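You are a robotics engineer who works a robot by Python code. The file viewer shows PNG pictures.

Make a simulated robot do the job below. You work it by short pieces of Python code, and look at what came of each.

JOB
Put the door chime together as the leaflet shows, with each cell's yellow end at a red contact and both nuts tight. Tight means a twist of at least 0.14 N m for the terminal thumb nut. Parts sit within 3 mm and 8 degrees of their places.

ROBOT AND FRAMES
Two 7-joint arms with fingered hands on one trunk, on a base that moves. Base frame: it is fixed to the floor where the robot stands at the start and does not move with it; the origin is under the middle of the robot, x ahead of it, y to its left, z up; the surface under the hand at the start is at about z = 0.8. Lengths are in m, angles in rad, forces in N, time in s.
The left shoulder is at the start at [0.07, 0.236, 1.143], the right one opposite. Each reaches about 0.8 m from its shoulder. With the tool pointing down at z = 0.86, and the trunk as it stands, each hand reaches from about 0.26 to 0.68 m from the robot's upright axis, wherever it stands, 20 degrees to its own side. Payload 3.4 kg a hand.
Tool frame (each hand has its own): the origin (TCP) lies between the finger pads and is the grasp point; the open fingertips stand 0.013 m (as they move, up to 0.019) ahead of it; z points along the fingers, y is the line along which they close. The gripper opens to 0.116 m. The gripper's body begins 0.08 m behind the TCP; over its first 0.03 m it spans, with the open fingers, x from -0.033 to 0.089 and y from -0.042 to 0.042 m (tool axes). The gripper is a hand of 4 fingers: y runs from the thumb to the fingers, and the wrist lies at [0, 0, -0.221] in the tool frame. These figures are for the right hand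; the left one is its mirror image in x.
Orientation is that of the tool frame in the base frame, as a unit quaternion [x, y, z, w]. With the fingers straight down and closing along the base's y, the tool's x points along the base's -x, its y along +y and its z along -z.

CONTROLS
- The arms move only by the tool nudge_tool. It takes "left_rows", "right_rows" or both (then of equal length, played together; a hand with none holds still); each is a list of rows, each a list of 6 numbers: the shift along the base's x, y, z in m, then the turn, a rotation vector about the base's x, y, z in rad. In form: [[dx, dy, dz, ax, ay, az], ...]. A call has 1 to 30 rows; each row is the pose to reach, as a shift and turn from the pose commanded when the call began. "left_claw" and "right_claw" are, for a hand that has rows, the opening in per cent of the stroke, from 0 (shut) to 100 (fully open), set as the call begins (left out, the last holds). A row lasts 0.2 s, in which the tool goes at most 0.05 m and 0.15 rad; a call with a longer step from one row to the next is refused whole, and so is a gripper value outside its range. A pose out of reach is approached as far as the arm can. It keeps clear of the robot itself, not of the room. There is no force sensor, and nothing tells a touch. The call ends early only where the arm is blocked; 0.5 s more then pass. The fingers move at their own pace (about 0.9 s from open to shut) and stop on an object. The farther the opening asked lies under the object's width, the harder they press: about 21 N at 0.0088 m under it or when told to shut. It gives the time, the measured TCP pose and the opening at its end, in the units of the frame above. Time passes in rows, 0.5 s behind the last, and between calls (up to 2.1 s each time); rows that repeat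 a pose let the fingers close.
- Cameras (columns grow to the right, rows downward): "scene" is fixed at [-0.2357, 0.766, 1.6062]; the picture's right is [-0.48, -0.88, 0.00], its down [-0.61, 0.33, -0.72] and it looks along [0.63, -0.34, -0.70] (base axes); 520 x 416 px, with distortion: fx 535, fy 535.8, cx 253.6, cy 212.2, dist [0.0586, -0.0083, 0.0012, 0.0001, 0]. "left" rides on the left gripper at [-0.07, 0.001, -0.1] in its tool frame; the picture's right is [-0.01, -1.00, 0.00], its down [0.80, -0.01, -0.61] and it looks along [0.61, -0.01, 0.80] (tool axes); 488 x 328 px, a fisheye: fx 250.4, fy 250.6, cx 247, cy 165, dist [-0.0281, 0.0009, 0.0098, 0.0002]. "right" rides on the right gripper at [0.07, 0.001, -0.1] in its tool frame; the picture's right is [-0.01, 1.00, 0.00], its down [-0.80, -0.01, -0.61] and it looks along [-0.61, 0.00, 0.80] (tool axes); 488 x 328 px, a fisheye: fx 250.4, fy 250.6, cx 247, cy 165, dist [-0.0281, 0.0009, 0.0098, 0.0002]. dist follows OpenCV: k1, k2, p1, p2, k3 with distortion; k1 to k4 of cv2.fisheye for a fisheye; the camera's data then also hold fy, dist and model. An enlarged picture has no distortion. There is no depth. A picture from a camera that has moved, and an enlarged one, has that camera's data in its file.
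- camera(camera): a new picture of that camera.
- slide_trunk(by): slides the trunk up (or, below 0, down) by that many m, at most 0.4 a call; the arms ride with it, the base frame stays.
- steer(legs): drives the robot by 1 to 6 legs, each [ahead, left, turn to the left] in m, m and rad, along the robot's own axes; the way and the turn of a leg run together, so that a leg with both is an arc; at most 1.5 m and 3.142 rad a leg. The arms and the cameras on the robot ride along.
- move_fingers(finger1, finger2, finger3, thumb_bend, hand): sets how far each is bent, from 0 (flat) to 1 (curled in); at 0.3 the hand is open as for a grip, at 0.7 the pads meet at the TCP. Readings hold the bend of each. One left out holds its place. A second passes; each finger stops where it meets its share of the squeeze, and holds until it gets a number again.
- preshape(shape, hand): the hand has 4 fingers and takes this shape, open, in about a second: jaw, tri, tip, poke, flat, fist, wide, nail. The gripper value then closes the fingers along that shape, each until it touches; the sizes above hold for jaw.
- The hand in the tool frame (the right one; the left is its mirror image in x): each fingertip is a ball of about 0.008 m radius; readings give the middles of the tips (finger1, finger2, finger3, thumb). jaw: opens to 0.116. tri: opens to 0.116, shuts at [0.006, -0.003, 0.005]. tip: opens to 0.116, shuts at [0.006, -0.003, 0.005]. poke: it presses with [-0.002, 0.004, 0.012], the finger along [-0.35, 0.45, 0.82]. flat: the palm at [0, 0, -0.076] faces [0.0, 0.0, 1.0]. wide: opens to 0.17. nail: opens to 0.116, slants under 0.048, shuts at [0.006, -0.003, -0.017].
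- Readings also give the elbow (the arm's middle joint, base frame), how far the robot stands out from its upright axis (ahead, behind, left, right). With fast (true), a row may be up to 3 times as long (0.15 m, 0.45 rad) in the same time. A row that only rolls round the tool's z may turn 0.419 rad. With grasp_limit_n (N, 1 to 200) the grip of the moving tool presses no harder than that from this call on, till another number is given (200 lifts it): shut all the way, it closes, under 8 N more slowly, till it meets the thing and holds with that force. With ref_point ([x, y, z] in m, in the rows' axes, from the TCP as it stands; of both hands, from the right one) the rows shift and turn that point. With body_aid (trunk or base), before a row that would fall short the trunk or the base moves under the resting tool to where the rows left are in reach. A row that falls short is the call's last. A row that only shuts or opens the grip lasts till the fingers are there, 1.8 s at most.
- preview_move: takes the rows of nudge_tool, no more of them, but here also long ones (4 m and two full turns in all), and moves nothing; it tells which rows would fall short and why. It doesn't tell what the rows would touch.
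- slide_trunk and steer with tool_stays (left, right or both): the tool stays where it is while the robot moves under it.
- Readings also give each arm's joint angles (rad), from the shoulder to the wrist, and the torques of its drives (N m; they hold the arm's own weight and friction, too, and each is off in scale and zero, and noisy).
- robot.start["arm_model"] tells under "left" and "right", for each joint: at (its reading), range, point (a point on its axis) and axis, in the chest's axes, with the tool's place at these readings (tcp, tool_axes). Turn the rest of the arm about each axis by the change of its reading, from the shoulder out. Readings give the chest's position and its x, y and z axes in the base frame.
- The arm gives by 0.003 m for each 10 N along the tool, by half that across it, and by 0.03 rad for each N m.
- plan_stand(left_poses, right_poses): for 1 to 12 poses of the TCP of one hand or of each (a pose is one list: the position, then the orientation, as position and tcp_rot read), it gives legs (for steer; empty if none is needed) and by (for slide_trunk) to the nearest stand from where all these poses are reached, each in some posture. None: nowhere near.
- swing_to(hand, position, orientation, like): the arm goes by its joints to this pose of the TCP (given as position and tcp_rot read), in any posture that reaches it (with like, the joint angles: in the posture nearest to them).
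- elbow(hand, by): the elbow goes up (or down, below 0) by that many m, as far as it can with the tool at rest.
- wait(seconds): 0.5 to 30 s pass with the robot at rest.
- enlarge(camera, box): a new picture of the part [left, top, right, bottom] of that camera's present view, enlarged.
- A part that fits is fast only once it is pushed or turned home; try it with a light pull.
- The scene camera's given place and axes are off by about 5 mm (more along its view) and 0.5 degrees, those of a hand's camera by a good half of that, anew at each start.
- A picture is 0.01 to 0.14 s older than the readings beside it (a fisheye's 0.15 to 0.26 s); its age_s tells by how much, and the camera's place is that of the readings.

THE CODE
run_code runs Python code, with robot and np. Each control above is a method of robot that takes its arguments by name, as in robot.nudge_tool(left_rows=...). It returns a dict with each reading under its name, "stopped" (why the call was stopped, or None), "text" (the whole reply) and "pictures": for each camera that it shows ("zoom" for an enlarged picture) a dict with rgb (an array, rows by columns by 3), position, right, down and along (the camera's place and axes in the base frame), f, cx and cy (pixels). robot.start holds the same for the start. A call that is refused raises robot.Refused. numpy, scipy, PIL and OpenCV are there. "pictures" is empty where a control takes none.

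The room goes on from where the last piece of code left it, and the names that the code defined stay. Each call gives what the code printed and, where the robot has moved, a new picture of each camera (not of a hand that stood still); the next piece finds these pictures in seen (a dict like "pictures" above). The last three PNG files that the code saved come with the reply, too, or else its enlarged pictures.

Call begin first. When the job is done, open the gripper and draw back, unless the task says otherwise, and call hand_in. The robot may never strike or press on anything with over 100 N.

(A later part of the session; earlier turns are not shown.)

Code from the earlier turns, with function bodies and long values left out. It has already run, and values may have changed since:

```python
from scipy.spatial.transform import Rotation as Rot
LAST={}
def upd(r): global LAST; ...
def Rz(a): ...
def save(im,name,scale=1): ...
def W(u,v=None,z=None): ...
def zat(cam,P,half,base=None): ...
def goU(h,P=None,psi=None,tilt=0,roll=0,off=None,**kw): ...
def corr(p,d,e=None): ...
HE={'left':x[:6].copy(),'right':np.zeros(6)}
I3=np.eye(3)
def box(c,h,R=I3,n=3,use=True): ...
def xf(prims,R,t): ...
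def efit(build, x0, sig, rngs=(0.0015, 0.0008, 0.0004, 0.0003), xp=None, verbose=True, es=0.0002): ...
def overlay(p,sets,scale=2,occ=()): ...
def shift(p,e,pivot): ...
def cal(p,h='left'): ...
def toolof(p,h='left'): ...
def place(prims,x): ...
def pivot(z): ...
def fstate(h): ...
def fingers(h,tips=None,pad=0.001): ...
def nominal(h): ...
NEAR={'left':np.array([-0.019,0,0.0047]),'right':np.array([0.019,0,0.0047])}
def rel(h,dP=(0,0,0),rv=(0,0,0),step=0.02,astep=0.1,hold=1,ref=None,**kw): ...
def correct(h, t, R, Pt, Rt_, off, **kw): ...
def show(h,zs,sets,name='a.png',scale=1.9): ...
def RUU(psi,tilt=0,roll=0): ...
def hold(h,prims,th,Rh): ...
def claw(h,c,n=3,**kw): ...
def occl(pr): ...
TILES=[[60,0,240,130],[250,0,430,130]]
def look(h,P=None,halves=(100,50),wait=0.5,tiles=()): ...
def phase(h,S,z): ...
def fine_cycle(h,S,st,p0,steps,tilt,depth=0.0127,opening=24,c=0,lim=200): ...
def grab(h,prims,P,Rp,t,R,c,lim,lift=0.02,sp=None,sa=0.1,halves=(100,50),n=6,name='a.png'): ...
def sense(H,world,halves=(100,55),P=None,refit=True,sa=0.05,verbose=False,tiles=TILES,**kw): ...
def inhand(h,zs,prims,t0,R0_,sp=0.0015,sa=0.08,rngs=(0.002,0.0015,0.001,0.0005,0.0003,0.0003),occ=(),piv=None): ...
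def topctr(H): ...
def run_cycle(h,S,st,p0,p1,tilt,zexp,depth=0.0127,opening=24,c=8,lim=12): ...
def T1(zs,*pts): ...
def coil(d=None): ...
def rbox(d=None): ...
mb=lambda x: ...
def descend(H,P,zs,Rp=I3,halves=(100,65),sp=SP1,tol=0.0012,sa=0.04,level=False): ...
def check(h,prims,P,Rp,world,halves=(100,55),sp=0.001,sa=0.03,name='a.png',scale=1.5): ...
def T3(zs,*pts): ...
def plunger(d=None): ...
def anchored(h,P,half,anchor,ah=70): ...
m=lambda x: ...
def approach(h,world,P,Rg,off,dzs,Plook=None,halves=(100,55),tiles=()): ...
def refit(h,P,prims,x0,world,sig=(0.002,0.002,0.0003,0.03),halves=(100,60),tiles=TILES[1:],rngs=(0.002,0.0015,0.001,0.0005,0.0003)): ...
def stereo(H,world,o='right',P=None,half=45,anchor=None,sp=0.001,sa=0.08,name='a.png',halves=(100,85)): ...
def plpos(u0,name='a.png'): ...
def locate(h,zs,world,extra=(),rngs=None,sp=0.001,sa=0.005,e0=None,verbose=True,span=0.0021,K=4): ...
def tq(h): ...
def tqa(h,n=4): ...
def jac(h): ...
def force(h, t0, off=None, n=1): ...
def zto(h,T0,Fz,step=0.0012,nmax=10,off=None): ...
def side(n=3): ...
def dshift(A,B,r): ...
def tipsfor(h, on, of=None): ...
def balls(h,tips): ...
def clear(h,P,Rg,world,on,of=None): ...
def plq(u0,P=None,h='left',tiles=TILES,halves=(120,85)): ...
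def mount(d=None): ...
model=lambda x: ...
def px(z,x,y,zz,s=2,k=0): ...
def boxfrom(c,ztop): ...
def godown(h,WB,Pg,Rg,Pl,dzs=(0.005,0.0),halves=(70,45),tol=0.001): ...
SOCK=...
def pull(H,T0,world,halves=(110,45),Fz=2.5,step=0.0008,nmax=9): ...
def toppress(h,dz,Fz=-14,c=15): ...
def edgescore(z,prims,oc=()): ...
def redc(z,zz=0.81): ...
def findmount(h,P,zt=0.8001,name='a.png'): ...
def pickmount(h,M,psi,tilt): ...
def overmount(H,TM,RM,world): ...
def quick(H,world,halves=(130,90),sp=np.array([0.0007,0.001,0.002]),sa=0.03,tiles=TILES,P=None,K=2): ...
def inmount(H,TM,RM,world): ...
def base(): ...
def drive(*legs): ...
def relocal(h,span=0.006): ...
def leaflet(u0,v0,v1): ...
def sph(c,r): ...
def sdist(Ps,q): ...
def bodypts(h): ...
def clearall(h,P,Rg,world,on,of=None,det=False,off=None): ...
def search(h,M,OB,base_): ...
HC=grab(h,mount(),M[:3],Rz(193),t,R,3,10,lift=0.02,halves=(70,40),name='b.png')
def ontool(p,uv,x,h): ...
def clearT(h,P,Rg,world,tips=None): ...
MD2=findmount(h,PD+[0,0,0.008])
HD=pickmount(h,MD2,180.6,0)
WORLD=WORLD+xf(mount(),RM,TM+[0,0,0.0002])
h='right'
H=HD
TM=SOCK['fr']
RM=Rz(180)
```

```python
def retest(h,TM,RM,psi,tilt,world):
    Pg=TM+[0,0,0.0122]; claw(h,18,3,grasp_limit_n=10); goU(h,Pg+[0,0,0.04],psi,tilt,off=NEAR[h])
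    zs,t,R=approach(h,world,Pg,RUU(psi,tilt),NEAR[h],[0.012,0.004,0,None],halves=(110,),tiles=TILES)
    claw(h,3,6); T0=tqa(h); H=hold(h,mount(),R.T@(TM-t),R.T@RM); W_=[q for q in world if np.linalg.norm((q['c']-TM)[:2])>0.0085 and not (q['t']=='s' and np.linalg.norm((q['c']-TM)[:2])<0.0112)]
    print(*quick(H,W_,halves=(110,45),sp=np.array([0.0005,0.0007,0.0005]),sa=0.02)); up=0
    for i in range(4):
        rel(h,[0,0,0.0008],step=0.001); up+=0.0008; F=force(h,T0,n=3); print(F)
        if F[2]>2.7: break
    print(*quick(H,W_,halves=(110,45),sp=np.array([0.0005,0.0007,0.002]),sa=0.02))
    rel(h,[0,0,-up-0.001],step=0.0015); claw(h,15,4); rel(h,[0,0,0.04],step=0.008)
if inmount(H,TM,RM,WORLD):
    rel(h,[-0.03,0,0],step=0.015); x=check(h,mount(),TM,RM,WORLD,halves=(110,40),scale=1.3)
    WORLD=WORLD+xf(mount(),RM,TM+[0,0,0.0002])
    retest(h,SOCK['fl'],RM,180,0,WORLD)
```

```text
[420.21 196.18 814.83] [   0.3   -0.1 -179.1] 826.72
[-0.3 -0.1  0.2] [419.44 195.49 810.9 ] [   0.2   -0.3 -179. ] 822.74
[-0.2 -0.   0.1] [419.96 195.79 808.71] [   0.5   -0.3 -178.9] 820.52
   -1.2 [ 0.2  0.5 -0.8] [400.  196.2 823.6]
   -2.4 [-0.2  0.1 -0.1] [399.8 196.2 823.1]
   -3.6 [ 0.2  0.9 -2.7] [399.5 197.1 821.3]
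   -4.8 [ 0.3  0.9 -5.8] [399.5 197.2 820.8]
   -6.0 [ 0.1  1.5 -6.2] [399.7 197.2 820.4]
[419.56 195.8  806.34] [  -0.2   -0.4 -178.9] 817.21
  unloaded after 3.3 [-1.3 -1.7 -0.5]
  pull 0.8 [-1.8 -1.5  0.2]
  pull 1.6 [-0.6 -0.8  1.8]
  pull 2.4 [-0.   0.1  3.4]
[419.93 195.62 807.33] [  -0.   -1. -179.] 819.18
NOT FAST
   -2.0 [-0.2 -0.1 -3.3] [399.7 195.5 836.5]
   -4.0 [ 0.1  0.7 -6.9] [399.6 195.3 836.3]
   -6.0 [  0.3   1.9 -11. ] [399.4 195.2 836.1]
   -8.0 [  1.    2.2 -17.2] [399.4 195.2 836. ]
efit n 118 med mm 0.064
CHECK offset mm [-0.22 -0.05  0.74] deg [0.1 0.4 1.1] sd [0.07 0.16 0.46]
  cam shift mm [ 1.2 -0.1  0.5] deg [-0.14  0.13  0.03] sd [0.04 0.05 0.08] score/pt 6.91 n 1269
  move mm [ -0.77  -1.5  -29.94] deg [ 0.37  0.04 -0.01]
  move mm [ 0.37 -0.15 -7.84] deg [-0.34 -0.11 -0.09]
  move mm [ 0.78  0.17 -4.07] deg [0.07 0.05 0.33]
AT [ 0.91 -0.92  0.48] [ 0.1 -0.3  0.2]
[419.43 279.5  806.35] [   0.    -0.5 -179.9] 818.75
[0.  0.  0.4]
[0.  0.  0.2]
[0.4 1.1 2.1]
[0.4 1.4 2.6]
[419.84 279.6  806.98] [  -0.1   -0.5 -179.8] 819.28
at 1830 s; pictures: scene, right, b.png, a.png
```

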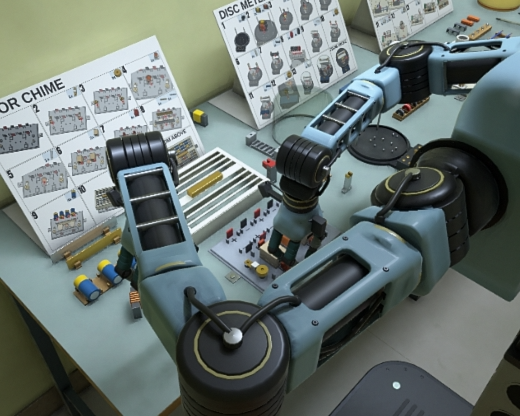

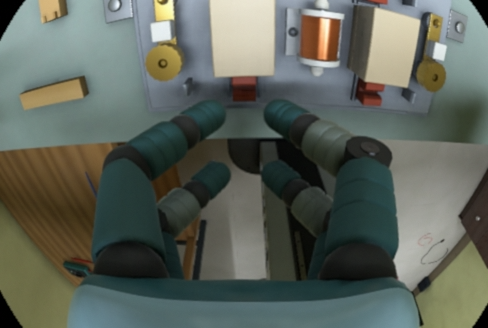

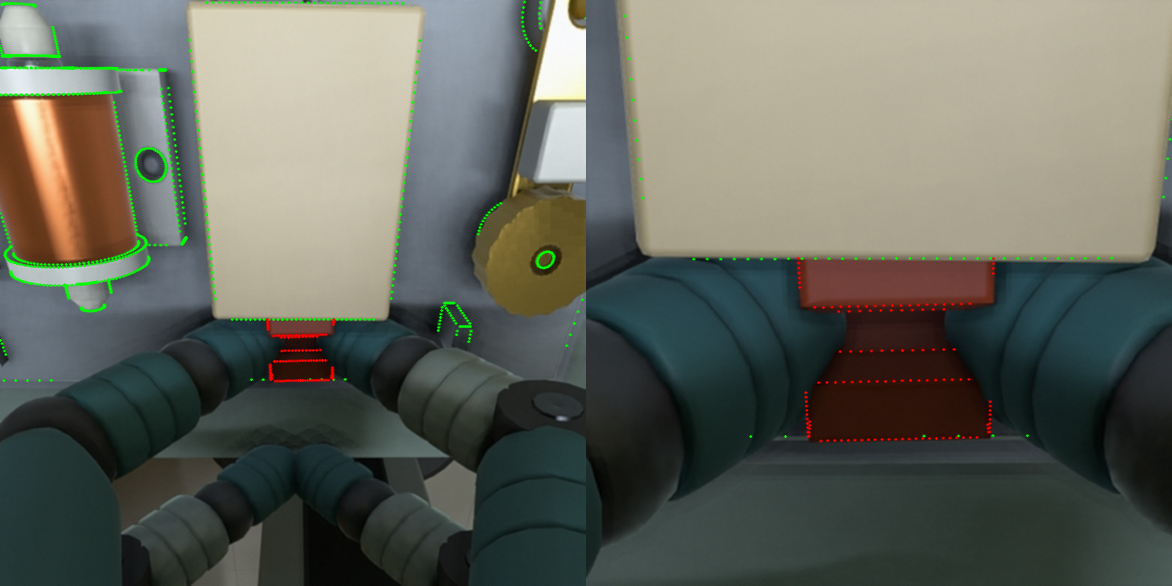

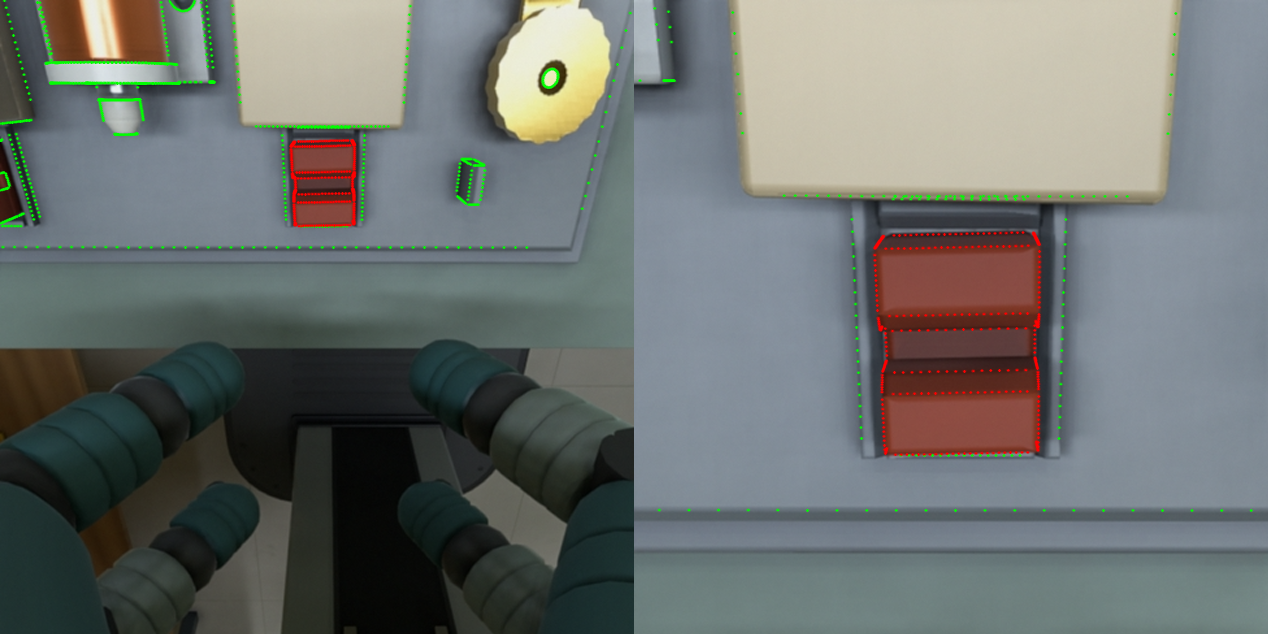

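```python
rel(h,[0,0,0.08],step=0.02); goU(h,[0.44,0.0,0.98],180,0,step=0.025); goU(h,[0.47,-0.12,0.99],180,0,step=0.025)
drive([0,0.04,0]); drive([0.08,0,0])
h='left'; claw(h,60,1); B0=np.array([0.745,0.495,0.815]); BV=[]
for P,psi,tl in (([0.62,0.50,0.93],90,0),):
    goU(h,P,psi,tl,off=NEAR[h])
for P,psi,tl in (([0.70,0.495,0.90],180,10),([0.72,0.53,0.91],90,10),([0.72,0.46,0.91],-90,10)):
    if psi==-90: goU(h,[0.67,0.49,0.94],0,0,off=NEAR[h])
    goU(h,P,psi,tl,off=NEAR[h]); print(LAST['left_joint angles']); BV+=look(h,B0,(125,))
save(np.hstack([z['rgb'] for z in BV]),'a.png',1.35)
```

```text
(array([0.0909, 0.1693]), np.float64(0.19)) None
(array([0.1732, 0.1726]), np.float64(0.36)) None
[1.127, 0.986, -1.138, 1.569, -1.908, 1.478, 2.098]
[1.216, 0.922, -1.155, 1.26, -1.642, 1.581, 0.297]
[1.339, 0.789, -1.365, 1.393, -1.887, 1.682, -2.564]
at 1858 s; pictures: scene, right, left, a.png
```

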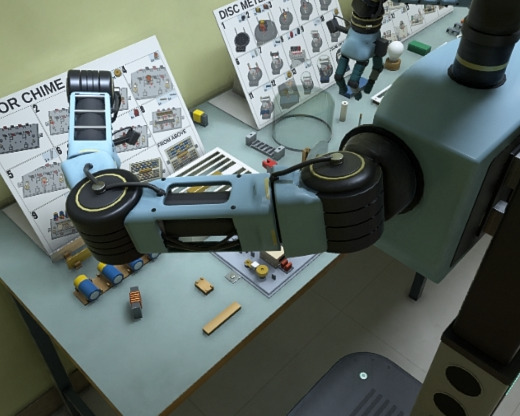

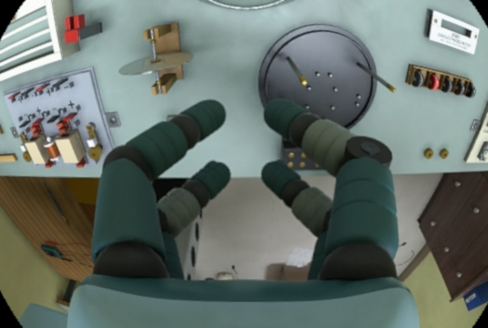

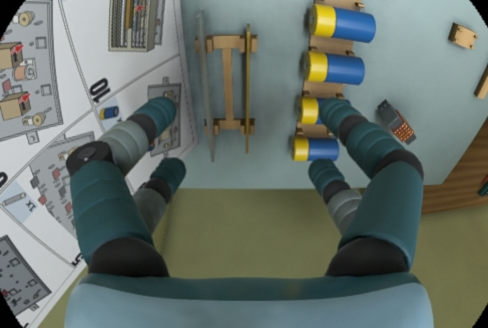

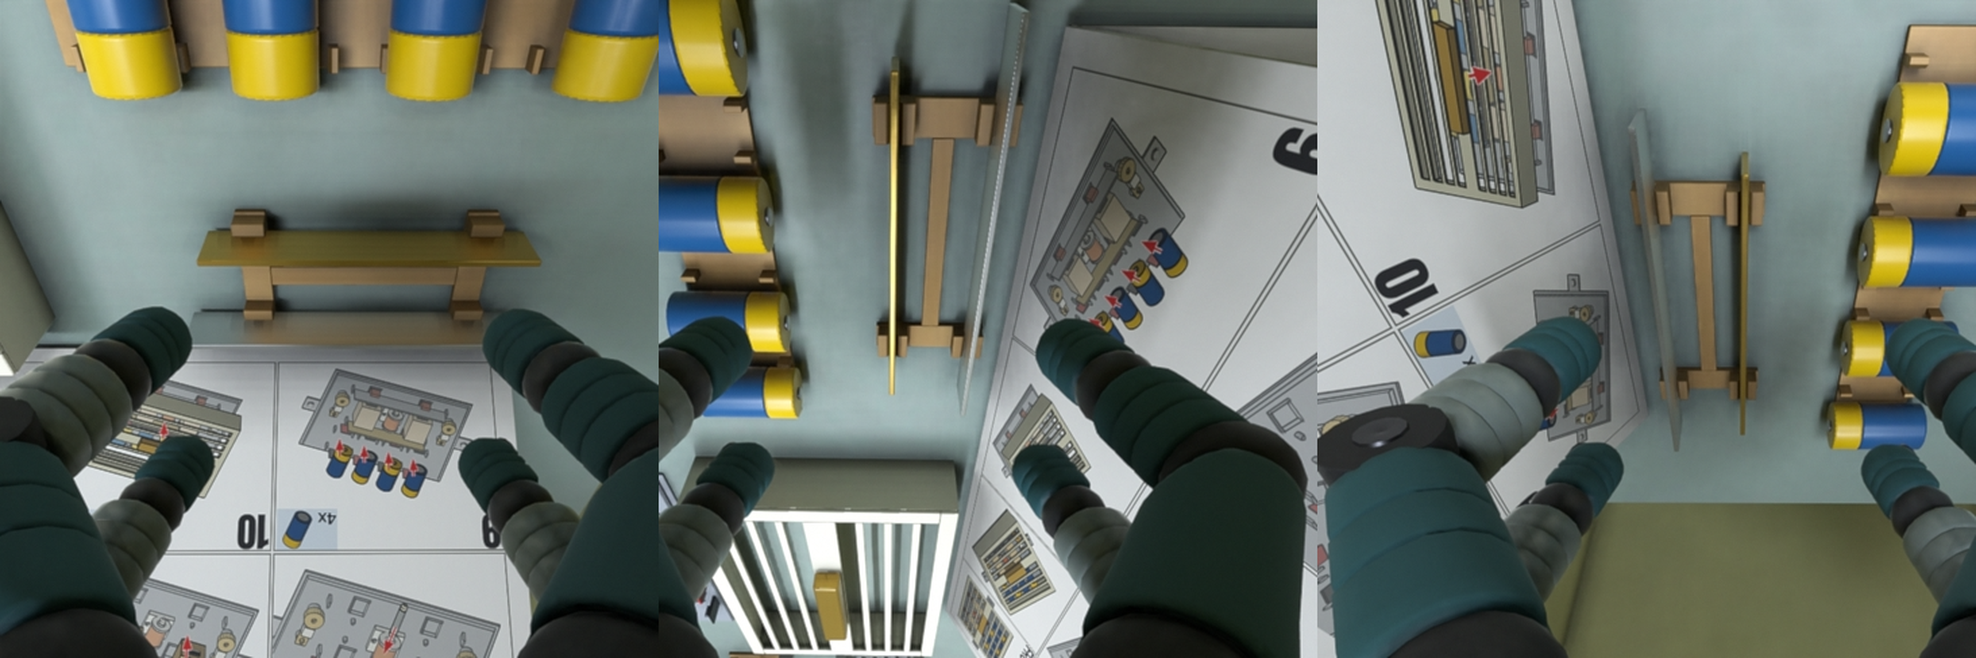

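```python
b1=T3(BV,(197,264),(892,393),(1745,170)); b2=T3(BV,(541,264),(895,72),(1743,434)); T3(BV,(208,232),None,(1745,153))
s1=T3(BV,(188,346),(964,415),(1632,125)); s2=T3(BV,None,(1025,10),(1677,450)); T3(BV,(194,312),None,(1641,109))
print('leaflet'); T3(BV,(500,362),(1071,68),None); T3(BV,(275,362),(1030,228),(1601,224)); T3(BV,(272,552),None,(1397,330))
def bar(L,Hh=None,th=None): 
    Hh=Hh or BH; th=th or BT
    return [box([0,0,Hh/2],[th/2,L/2,Hh/2],n=12)]
def mdl(x): return place(bar(x[4],x[10],x[11]),x[:4])+place(bar(x[9],x[10],x[11]),x[5:9])
cb=(b1+b2)/2; cs=(s1+s2)/2; Hh=0.024
x0=[cb[0],cb[1],cb[2]-Hh,0,np.linalg.norm(b1-b2),cs[0],cs[1],cs[2]-Hh,0,np.linalg.norm(s1-s2),Hh,0.0026]; print(np.round(x0,4))
```

```text
[718.8 444.6 825.7] [[-0.4, -1.6], [0.5, 0.5], [-0.7, 1.0]]
[718.5 569.2 827.9] [[-1.6, -0.3], [-0.3, -1.1], [-0.2, 0.7]]
[718.2 445.2 802.6] [[0.4, 0.4], [0.4, -0.4]]
[755.2 432.3 826. ] [[-2.4, -0.3], [-0.0, -0.9], [-0.6, 2.2]]
[754.6 582.5 826.5] [[0.5, 0.0], [0.3, -0.0]]
[755.1 431.9 801.1] [[0.7, 0.8], [0.9, -1.0]]
leaflet
[771.9 569.8 817.5] [[-1.8, 1.9], [-2.2, -3.0]]
[789.7 482.  772.7] [[26.0, -15.8], [3.1, 31.8], [-5.7, -2.0]]
[819.2 467.8 886.8] [[0.2, 0.4], [0.4, -0.5]]
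[0.7187 0.5069 0.8028 0.     0.1246 0.7549 0.5074 0.8023 0.     0.1502 0.024  0.0026]
at 1858 s; pictures: none, as the robot has not moved
```

```python
BH=0.024;BT=0.0026; EV=[]
for P,psi,tl in (([0.73,0.47,0.885],-90,10),([0.69,0.507,0.88],180,25),([0.73,0.545,0.885],90,10)):
    if psi==180: goU(h,[0.68,0.49,0.93],0,0,off=NEAR[h]); goU(h,[0.68,0.49,0.93],90,0,off=NEAR[h])
    if psi==-90: claw(h,30,3)
    goU(h,P,psi,tl,off=NEAR[h]); upd(robot.wait(seconds=0.5)); b=corr(nominal(h),HE[h])
    EV.append([cal(zat(h,W(q),hf,b),h) for q,hf in (([0.74,0.45,0.815],55),([0.74,0.565,0.815],55))])
save(np.hstack([e[0]['rgb'] for e in EV]),'a.png',1.35); save(np.hstack([e[1]['rgb'] for e in EV]),'b.png',1.35)
```

```text
at 1876 s; pictures: scene, left, a.png, b.png
```

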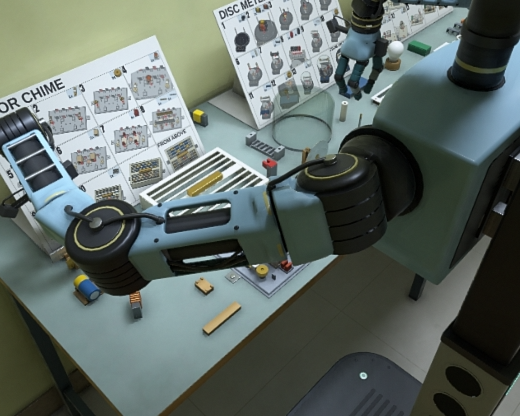

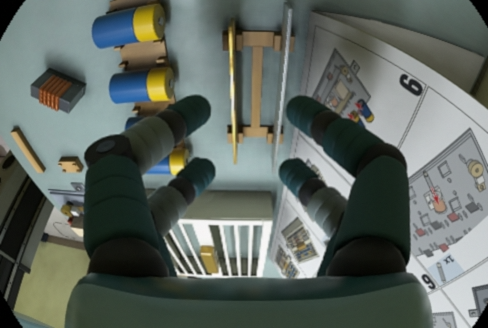

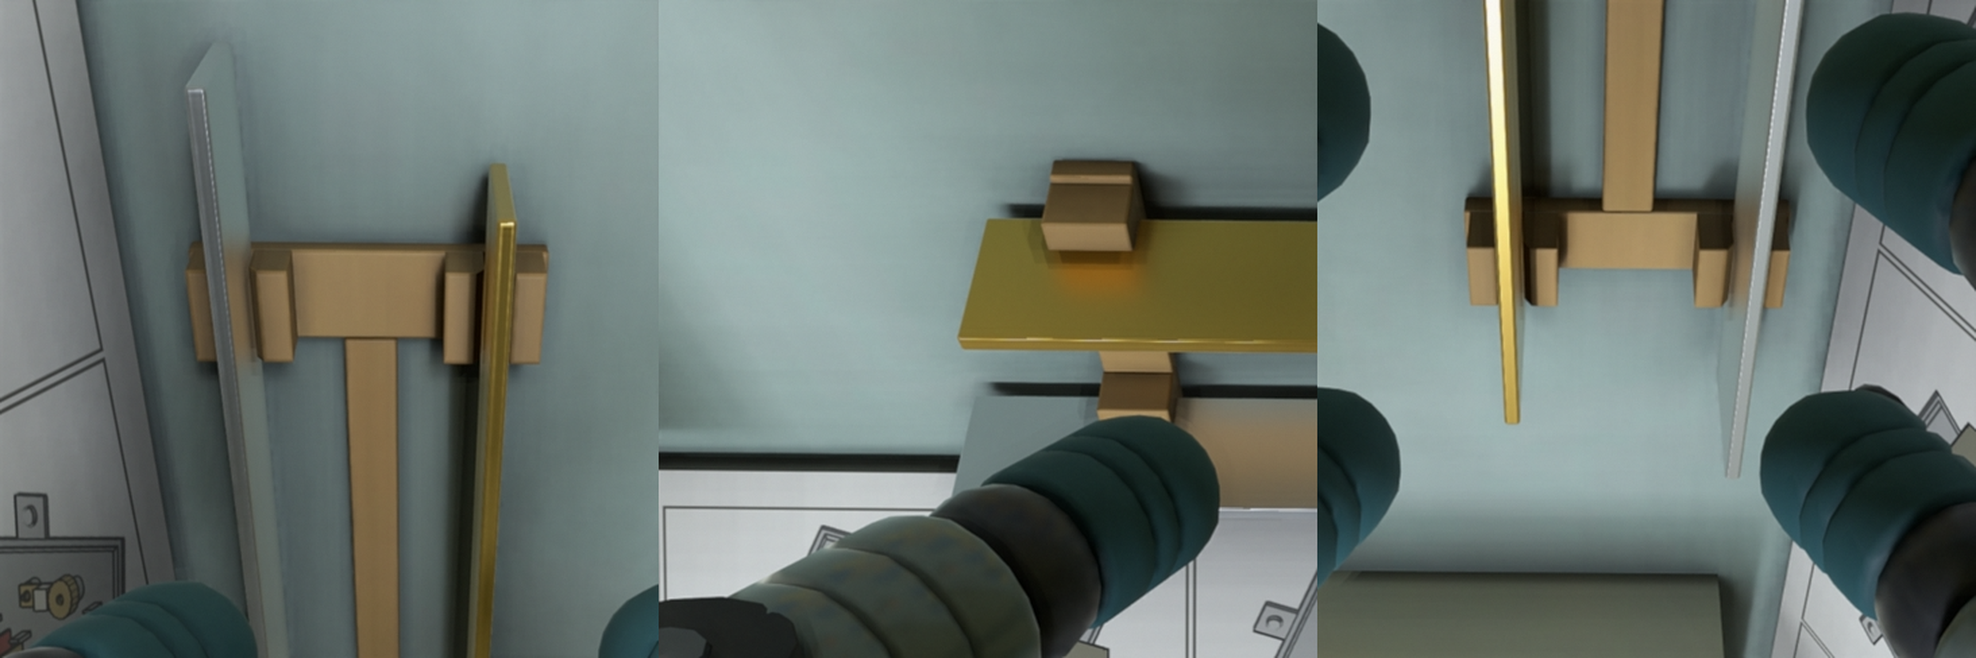

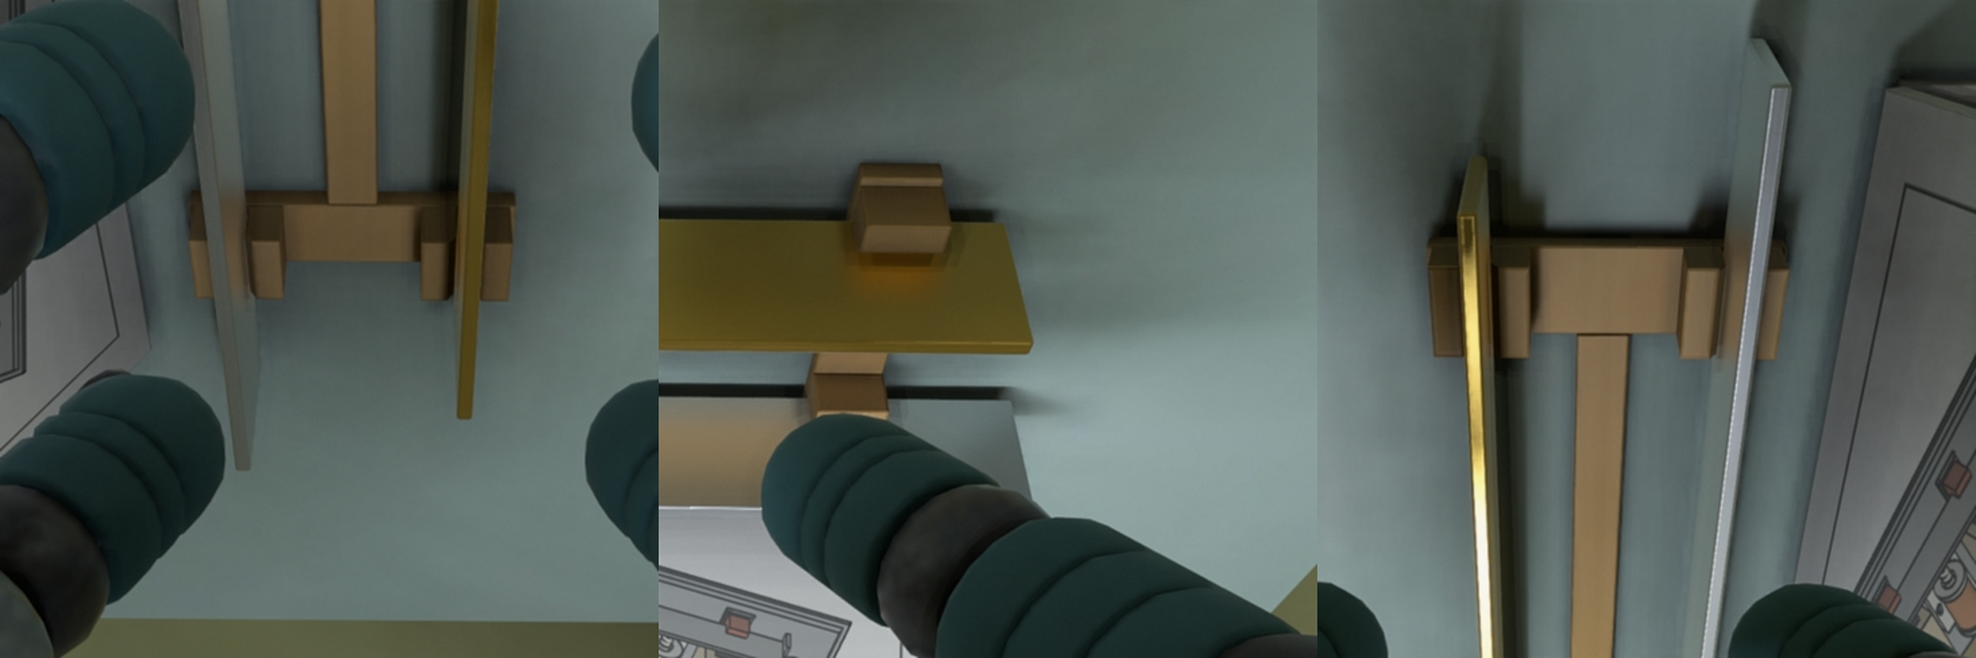

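```python
E0=[e[0] for e in EV]; E1=[e[1] for e in EV]
print('brass'); T3(E0,(508,223),(960,344),(1512,423)); T3(E0,(498,164),(987,219),None); T3(E1,(465,418),(1032,348),(1467,216)); T3(E1,None,(1003,224),(1477,155))
print('steel'); T3(E0,(196,90),None,(1733,477)); T3(E1,(243,470),None,(1780,86)); T3(E1,None,(1011,401),(1758,39))
print('holder'); T3(E0,(546,273),(1043,221),None); T3(E0,(541,362),(1131,225),(1469,247)); T3(E0,(252,270),None,(1727,306)); T3(E1,(483,240),(862,226),(1462,357)); T3(E0,(346,340),None,(1654,210))
print('leaflet'); l1=T3(E1,(119,336),None,(1905,184)); l2=T3(E0,(102,355),None,(1880,249)); l0=T3(E1,(149,347),None,(1886,91)); l3=T3(BV,(272,552),None,(1397,330))
n=np.cross(l1-l2,l3-l2); n/=np.linalg.norm(n); print(n,(l0-l1)@n)
```

```text
brass
[718.4 445.9 828.9] [[-1.6, -3.3], [3.0, 1.4], [-2.7, 0.5]]
[717.8 445.7 803.8] [[2.4, -3.6], [3.2, 2.2]]
[718.6 569.4 828.8] [[-1.2, -1.4], [-0.7, 2.2], [-3.6, -1.9]]
[718.8 569.5 802.4] [[-1.7, 1.1], [-1.3, -1.9]]
steel
[754.6 433.3 828.9] [[-2.5, 0.1], [-1.7, -0.2]]
[754.7 582.3 829.4] [[-1.5, 0.2], [-2.3, -0.1]]
[755.4 582.7 802.5] [[-2.9, 1.8], [-2.2, -4.4]]
holder
[711.1 456.7 812.5] [[1.2, -1.8], [1.7, 1.2]]
[711.6 468.7 812.6] [[-3.0, -1.0], [-0.2, 1.7], [-4.0, -1.0]]
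[752.6 456.8 813. ] [[-3.0, 0.1], [-2.6, -0.3]]
[715.3 546.7 810.6] [[3.1, -6.7], [-0.6, 10.8], [-4.6, -5.9]]
[740.6 469.2 804.2] [[-3.0, 0.0], [-2.8, -0.1]]
leaflet
[775.6 568.5 812.2] [[-1.6, 0.3], [-2.1, -0.2]]
[775.6 468.5 812.5] [[-1.6, 0.1], [-1.5, -0.3]]
[772.5 577.3 805.8] [[-1.3, 0.2], [-1.7, -0.1]]
[819.2 467.8 886.8] [[0.2, 0.4], [0.4, -0.5]]
[ 0.8627 -0.0013 -0.5056] 0.000521588033889589
at 1876 s; pictures: none, as the robot has not moved
```

```python
def holder(x):
    # u,v,half span of feet,foot half width,foot half length,foot top,jaw top,jaw thickness
    u,v,sv,wv,wu,z1,z2,jt=x; L=[]
    for s in(-1,1):
        L.append(box([u,v+s*sv,(0.8001+z1)/2],[wu,wv,(z1-0.8001)/2],n=4))
        for du in(-wu+jt/2,wu-jt/2,-wu+0.0125,wu-0.0125): L.append(box([u+du,v+s*sv,(z1+z2)/2],[jt/2,wv,(z2-z1)/2],n=2,use=abs(du)>0.02))
    L.append(box([u,v,(0.8001+z1)/2],[0.004,sv-wv,(z1-0.8001)/2],n=8)); return L
def mdl(x): return place(bar(x[4],x[10],x[11]),x[:4])+place(bar(x[9],x[10],x[11]),[x[5],x[6],x[2],x[8]])+holder(x[12:])
x0=[0.7184,0.5076,0.8031,0,0.124,0.7548,0.5078,0.803,0,0.1496,0.026,0.0026,0.7366,0.5077,0.045,0.006,0.0255,0.8035,0.8126,0.004]
sig=[0.0006,0.0006,0.0005,0.005,0.0006,0.0006,0.0006,0.001,0.005,0.0006,0.0005,0.0003]+[0.0006]*8
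n0=len(x0); FF=xf(fingers(h),I3,np.zeros(3))
def b(x):
    m=mdl(x[:n0]); out=[]
    for i,e in enumerate(EV):
        piv=pivot(e[0])
        for z in e:
            q=shift(z,x[n0+6*i:n0+6*i+6],piv); t,R=toolof(z,h); out.append((q,m,xf(FF,R,t)))
    return out
x,sd=efit(b,np.r_[x0,np.zeros(18)],np.r_[sig,([0.0008]*3+[0.003]*3)*3],(0.0012,0.001,0.0007,0.0005,0.0003,0.0003)); XB=x[:n0]; print((XB*1000).round(2))
Q=b(x); save(np.vstack([np.hstack([overlay(Q[2*i+k][0],[(mdl(XB),(255,0,0))],1.3) for i in range(3)]) for k in range(2)]),'a.png')
```

```text
efit n 809 med mm 0.061
[718.47 507.64 803.04   0.19 123.63 754.6  507.62 803.    -0.84 149.77  25.74   2.36 736.82 507.57  45.1    5.97  25.49 803.21 812.78   4.13]
at 1876 s; pictures: a.png
```

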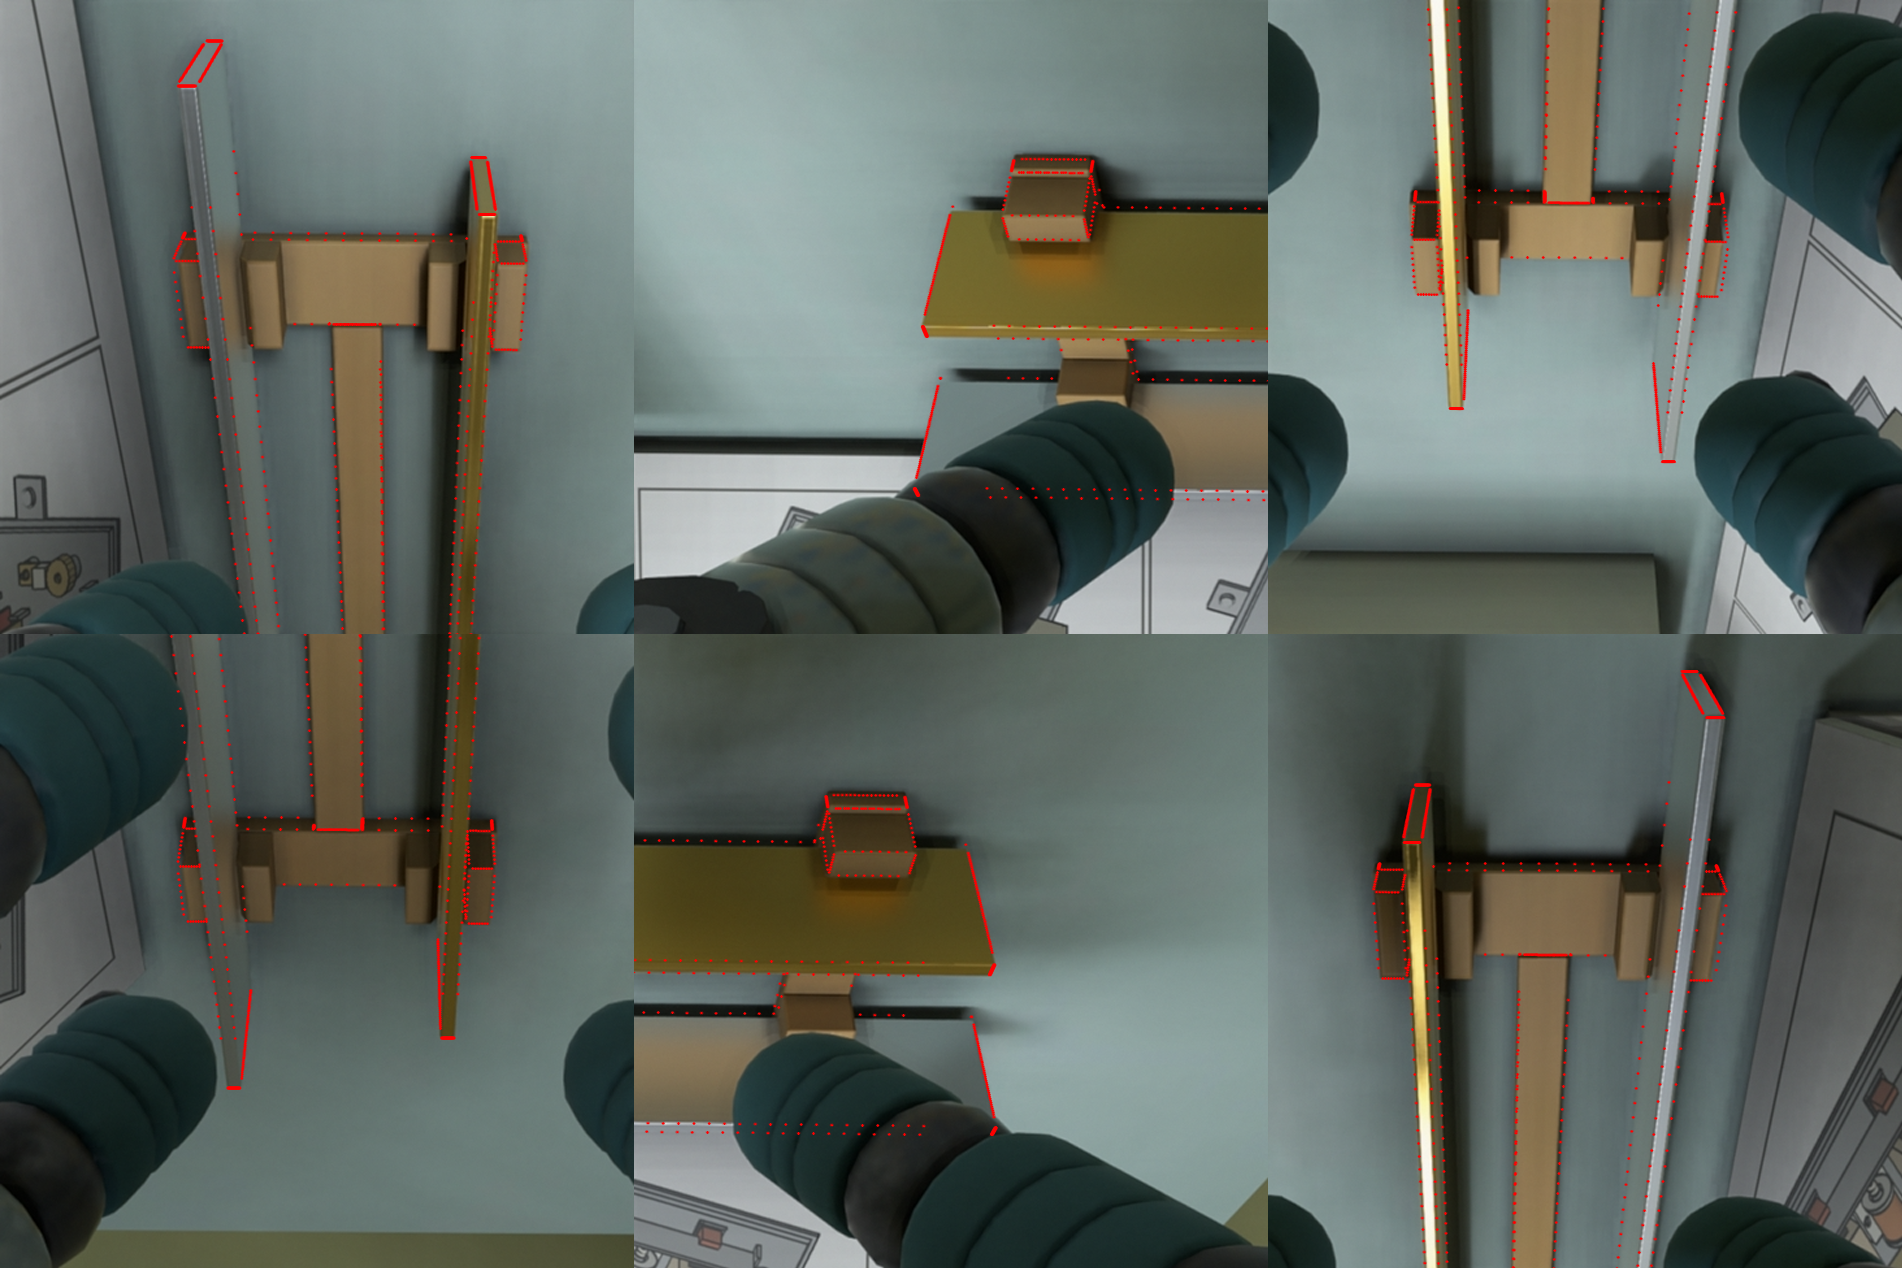

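```python
BH=0.0256; BT=0.0024; TIP=np.array([0,0,0.0047]); LB=0.1238; LS=0.1498
PB=np.array([0.71847,0.50764,0.8032]); PS=np.array([0.7546,0.50762,0.8032]); HOL=holder(XB[12:])
WB=xf(bar(LB),I3,PB)+xf(bar(LS),I3,PS)+HOL
sl=np.arctan2(0.5056,0.8627); LF=leaflet(0.7714,0.157,0.578)
Pg=PB+[0,0,BH-0.006]; Rg=RUU(90,0)
print(clearall(h,Pg,Rg,[LF]+xf(bar(LS),I3,PS),0.014,det=True,off=TIP))
for ro in (-8,8): print(ro,clearall(h,PS+[0,0,BH-0.006],RUU(90,0,ro),[LF],0.012,det=True,off=TIP))
claw(h,13,3,grasp_limit_n=20); goU(h,Pg+[0,0,0.04],90,0,off=TIP,step=0.012)
TB_=[[150,0,340,130],[170,110,320,260]]
zs,t,R=approach(h,WB,Pg,Rg,TIP,[0.022,0.012,None],Plook=PB+[0,0.01,0.013],halves=(150,),tiles=TB_)
zs=look(h,PB,(),tiles=TB_); zs,t,R=locate(h,zs,WB); show(h,zs,[(WB,(255,0,0))],scale=1.6); print((t+R@TIP-Pg)*1000)
```

```text
[(41.9, 1), (41.9, 1), (4.4, 1), (4.4, 1), (61.3, 0)]
-8 [(28.4, 0), (28.4, 0), (-10.9, 0), (-10.9, 0), (16.9, 0)]
8 [(26.5, 0), (26.5, 0), (4.5, 0), (4.5, 0), (43.1, 0)]
  cam shift mm [ 0.1 -1.2  0.6] deg [-0.07  0.04  0.11] sd [0.11 0.09 0.1 ] score/pt 6.64 n 581
  move mm [ -1.06  -0.35 -17.7 ] deg [-0.02  0.31 -0.15]
  move mm [  1.05   0.41 -10.41] deg [ 0.84 -0.09 -0.11]
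AT [ 0.23  0.26 11.15] [ 0.6 -0.2 -0.3]
  cam shift mm [-0.9  0.  -0.8] deg [-0.02  0.04  0.11] sd [0.08 0.05 0.11] score/pt 6.40 n 283
[ 0.2734  0.2621 11.2081]
at 1882 s; pictures: scene, left, a.png
```

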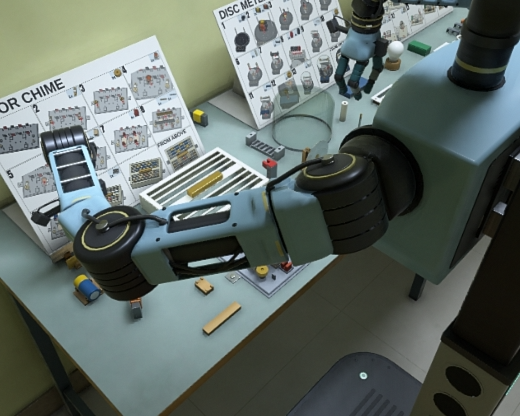

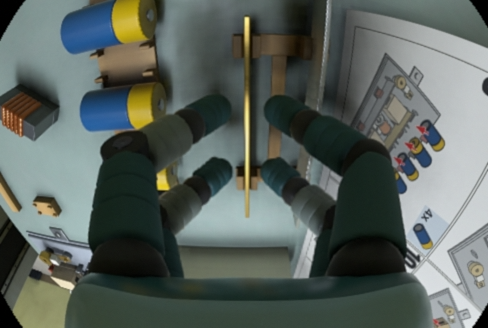

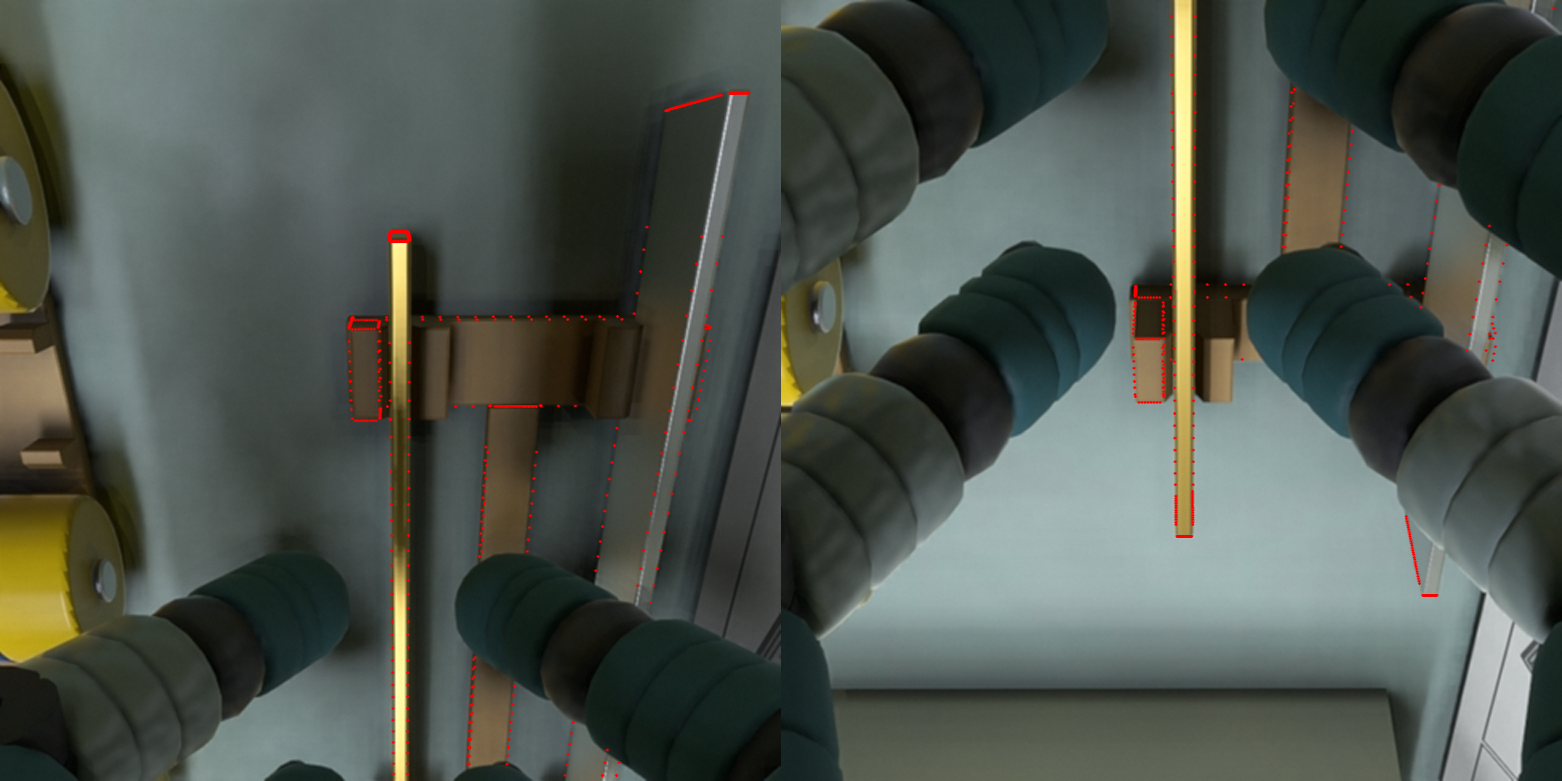

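```python
TB_=[[170,0,325,125],[185,120,310,245]]; TW=[[20,0,240,170],[255,0,475,170]]
zs,t,R=approach(h,WB,Pg,Rg,TIP,[0.005,0.0,None],Plook=PB,halves=(),tiles=TB_) if False else (None,None,None)
def approach2(h,world,P,Rg,off,dzs,tiles):
    for i,dz in enumerate(dzs):
        zs=look(h,P,(),tiles=tiles); zs,t,R=locate(h,zs,world,verbose=False,K=2)
        if dz is None: break
        correct(h,t,R,P+[0,0,dz],Rg,off,step=0.006)
    print('AT',((t+R@off-P)*1000).round(2),np.degrees(Rot.from_matrix(R@Rg.T).as_rotvec()).round(1)); return zs,t,R
zs,t,R=approach2(h,WB,Pg,Rg,TIP,[0.005,0.0,None],TB_+TW)
H=hold(h,bar(LB),R.T@(PB-t),R.T); print(H.th*1000)
claw(h,0,6,grasp_limit_n=20); fstate(h); T0=tqa(h,3)
rel(h,[0,0,0.006],step=0.003); print(force(h,T0)); rel(h,[0,0,0.016],step=0.005); fstate(h)
def barfit(H,zs,sp=(0.0008,0.001,0.001),sa=(0.06,0.02,0.01),oc=()):
    # priors in tool axes: x along the bar, y across, z down
    h=H.h; t,R=toolof(zs[0],h); oc=xf(fingers(h),R,t)+occl(list(oc)); th0,Rh0=H.th,H.Rh; piv=TIP
    def get(x):
        Q=Rot.from_rotvec(x[3:]).as_matrix(); return piv+Q@(th0-piv)+x[:3],Q@Rh0
    def b(x):
        th,Rh=get(x); pr=xf(H.prims,R@Rh,t+R@th); return [(z,pr,oc) for z in zs]
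    best=None
    for a0 in (0,-sa[0],sa[0]):
        x,sd=efit(b,np.r_[0,0,0,a0,0,0],np.r_[sp,sa],rngs=(0.0012,0.0008,0.0005,0.0003,0.0003),xp=np.zeros(6),verbose=False); sc=sum(edgescore(z,pr,oc) for z,pr,_ in b(x))
        if best is None or sc>best[0]: best=(sc,x,sd)
    sc,x,sd=best; H.th,H.Rh=get(x); print('  bar moved mm',(x[:3]*1000).round(2),'deg',np.degrees(x[3:]).round(1),'sd',(sd[:3]*1000).round(2),np.degrees(sd[3:]).round(1),'score',round(sc,1)); return t,R
zs=look(h,PB,(),tiles=TB_); t,R=barfit(H,zs); show(h,zs,[(xf(H.prims,R@H.Rh,t+R@H.th),(255,0,0))],scale=1.8)
```

```text
move mm [-0.24 -0.2  -6.25] deg [-0.66  0.2   0.31]
  move mm [-0.23  0.64 -4.48] deg [ 0.03  0.03 -0.07]
AT [-0.08  1.03  0.12] [ 0.3 -0.   0.1]
[ 1.143  -0.0785 24.4156]
w 0.0002 [0.71, 0.71, 0.71, 0.74] [[-18.9, 5.9, 4.6], [19.4, 5.8, 3.5], [19.3, -6.0, 4.6], [-19.7, -6.0, 3.3]]
[-1.3 -0.4  0.7]
w 0.0 [0.71, 0.71, 0.71, 0.73] [[-18.9, 5.9, 4.6], [19.4, 5.8, 3.5], [19.3, -6.0, 4.6], [-19.3, -7.4, 3.4]]
  bar moved mm [ 0.23 -0.   -0.15] deg [1.6 0.  1.1] sd [0.17 0.05 0.78] [0.2 0.6 0.1] score 13.0
at 1891 s; pictures: scene, left, a.png
```

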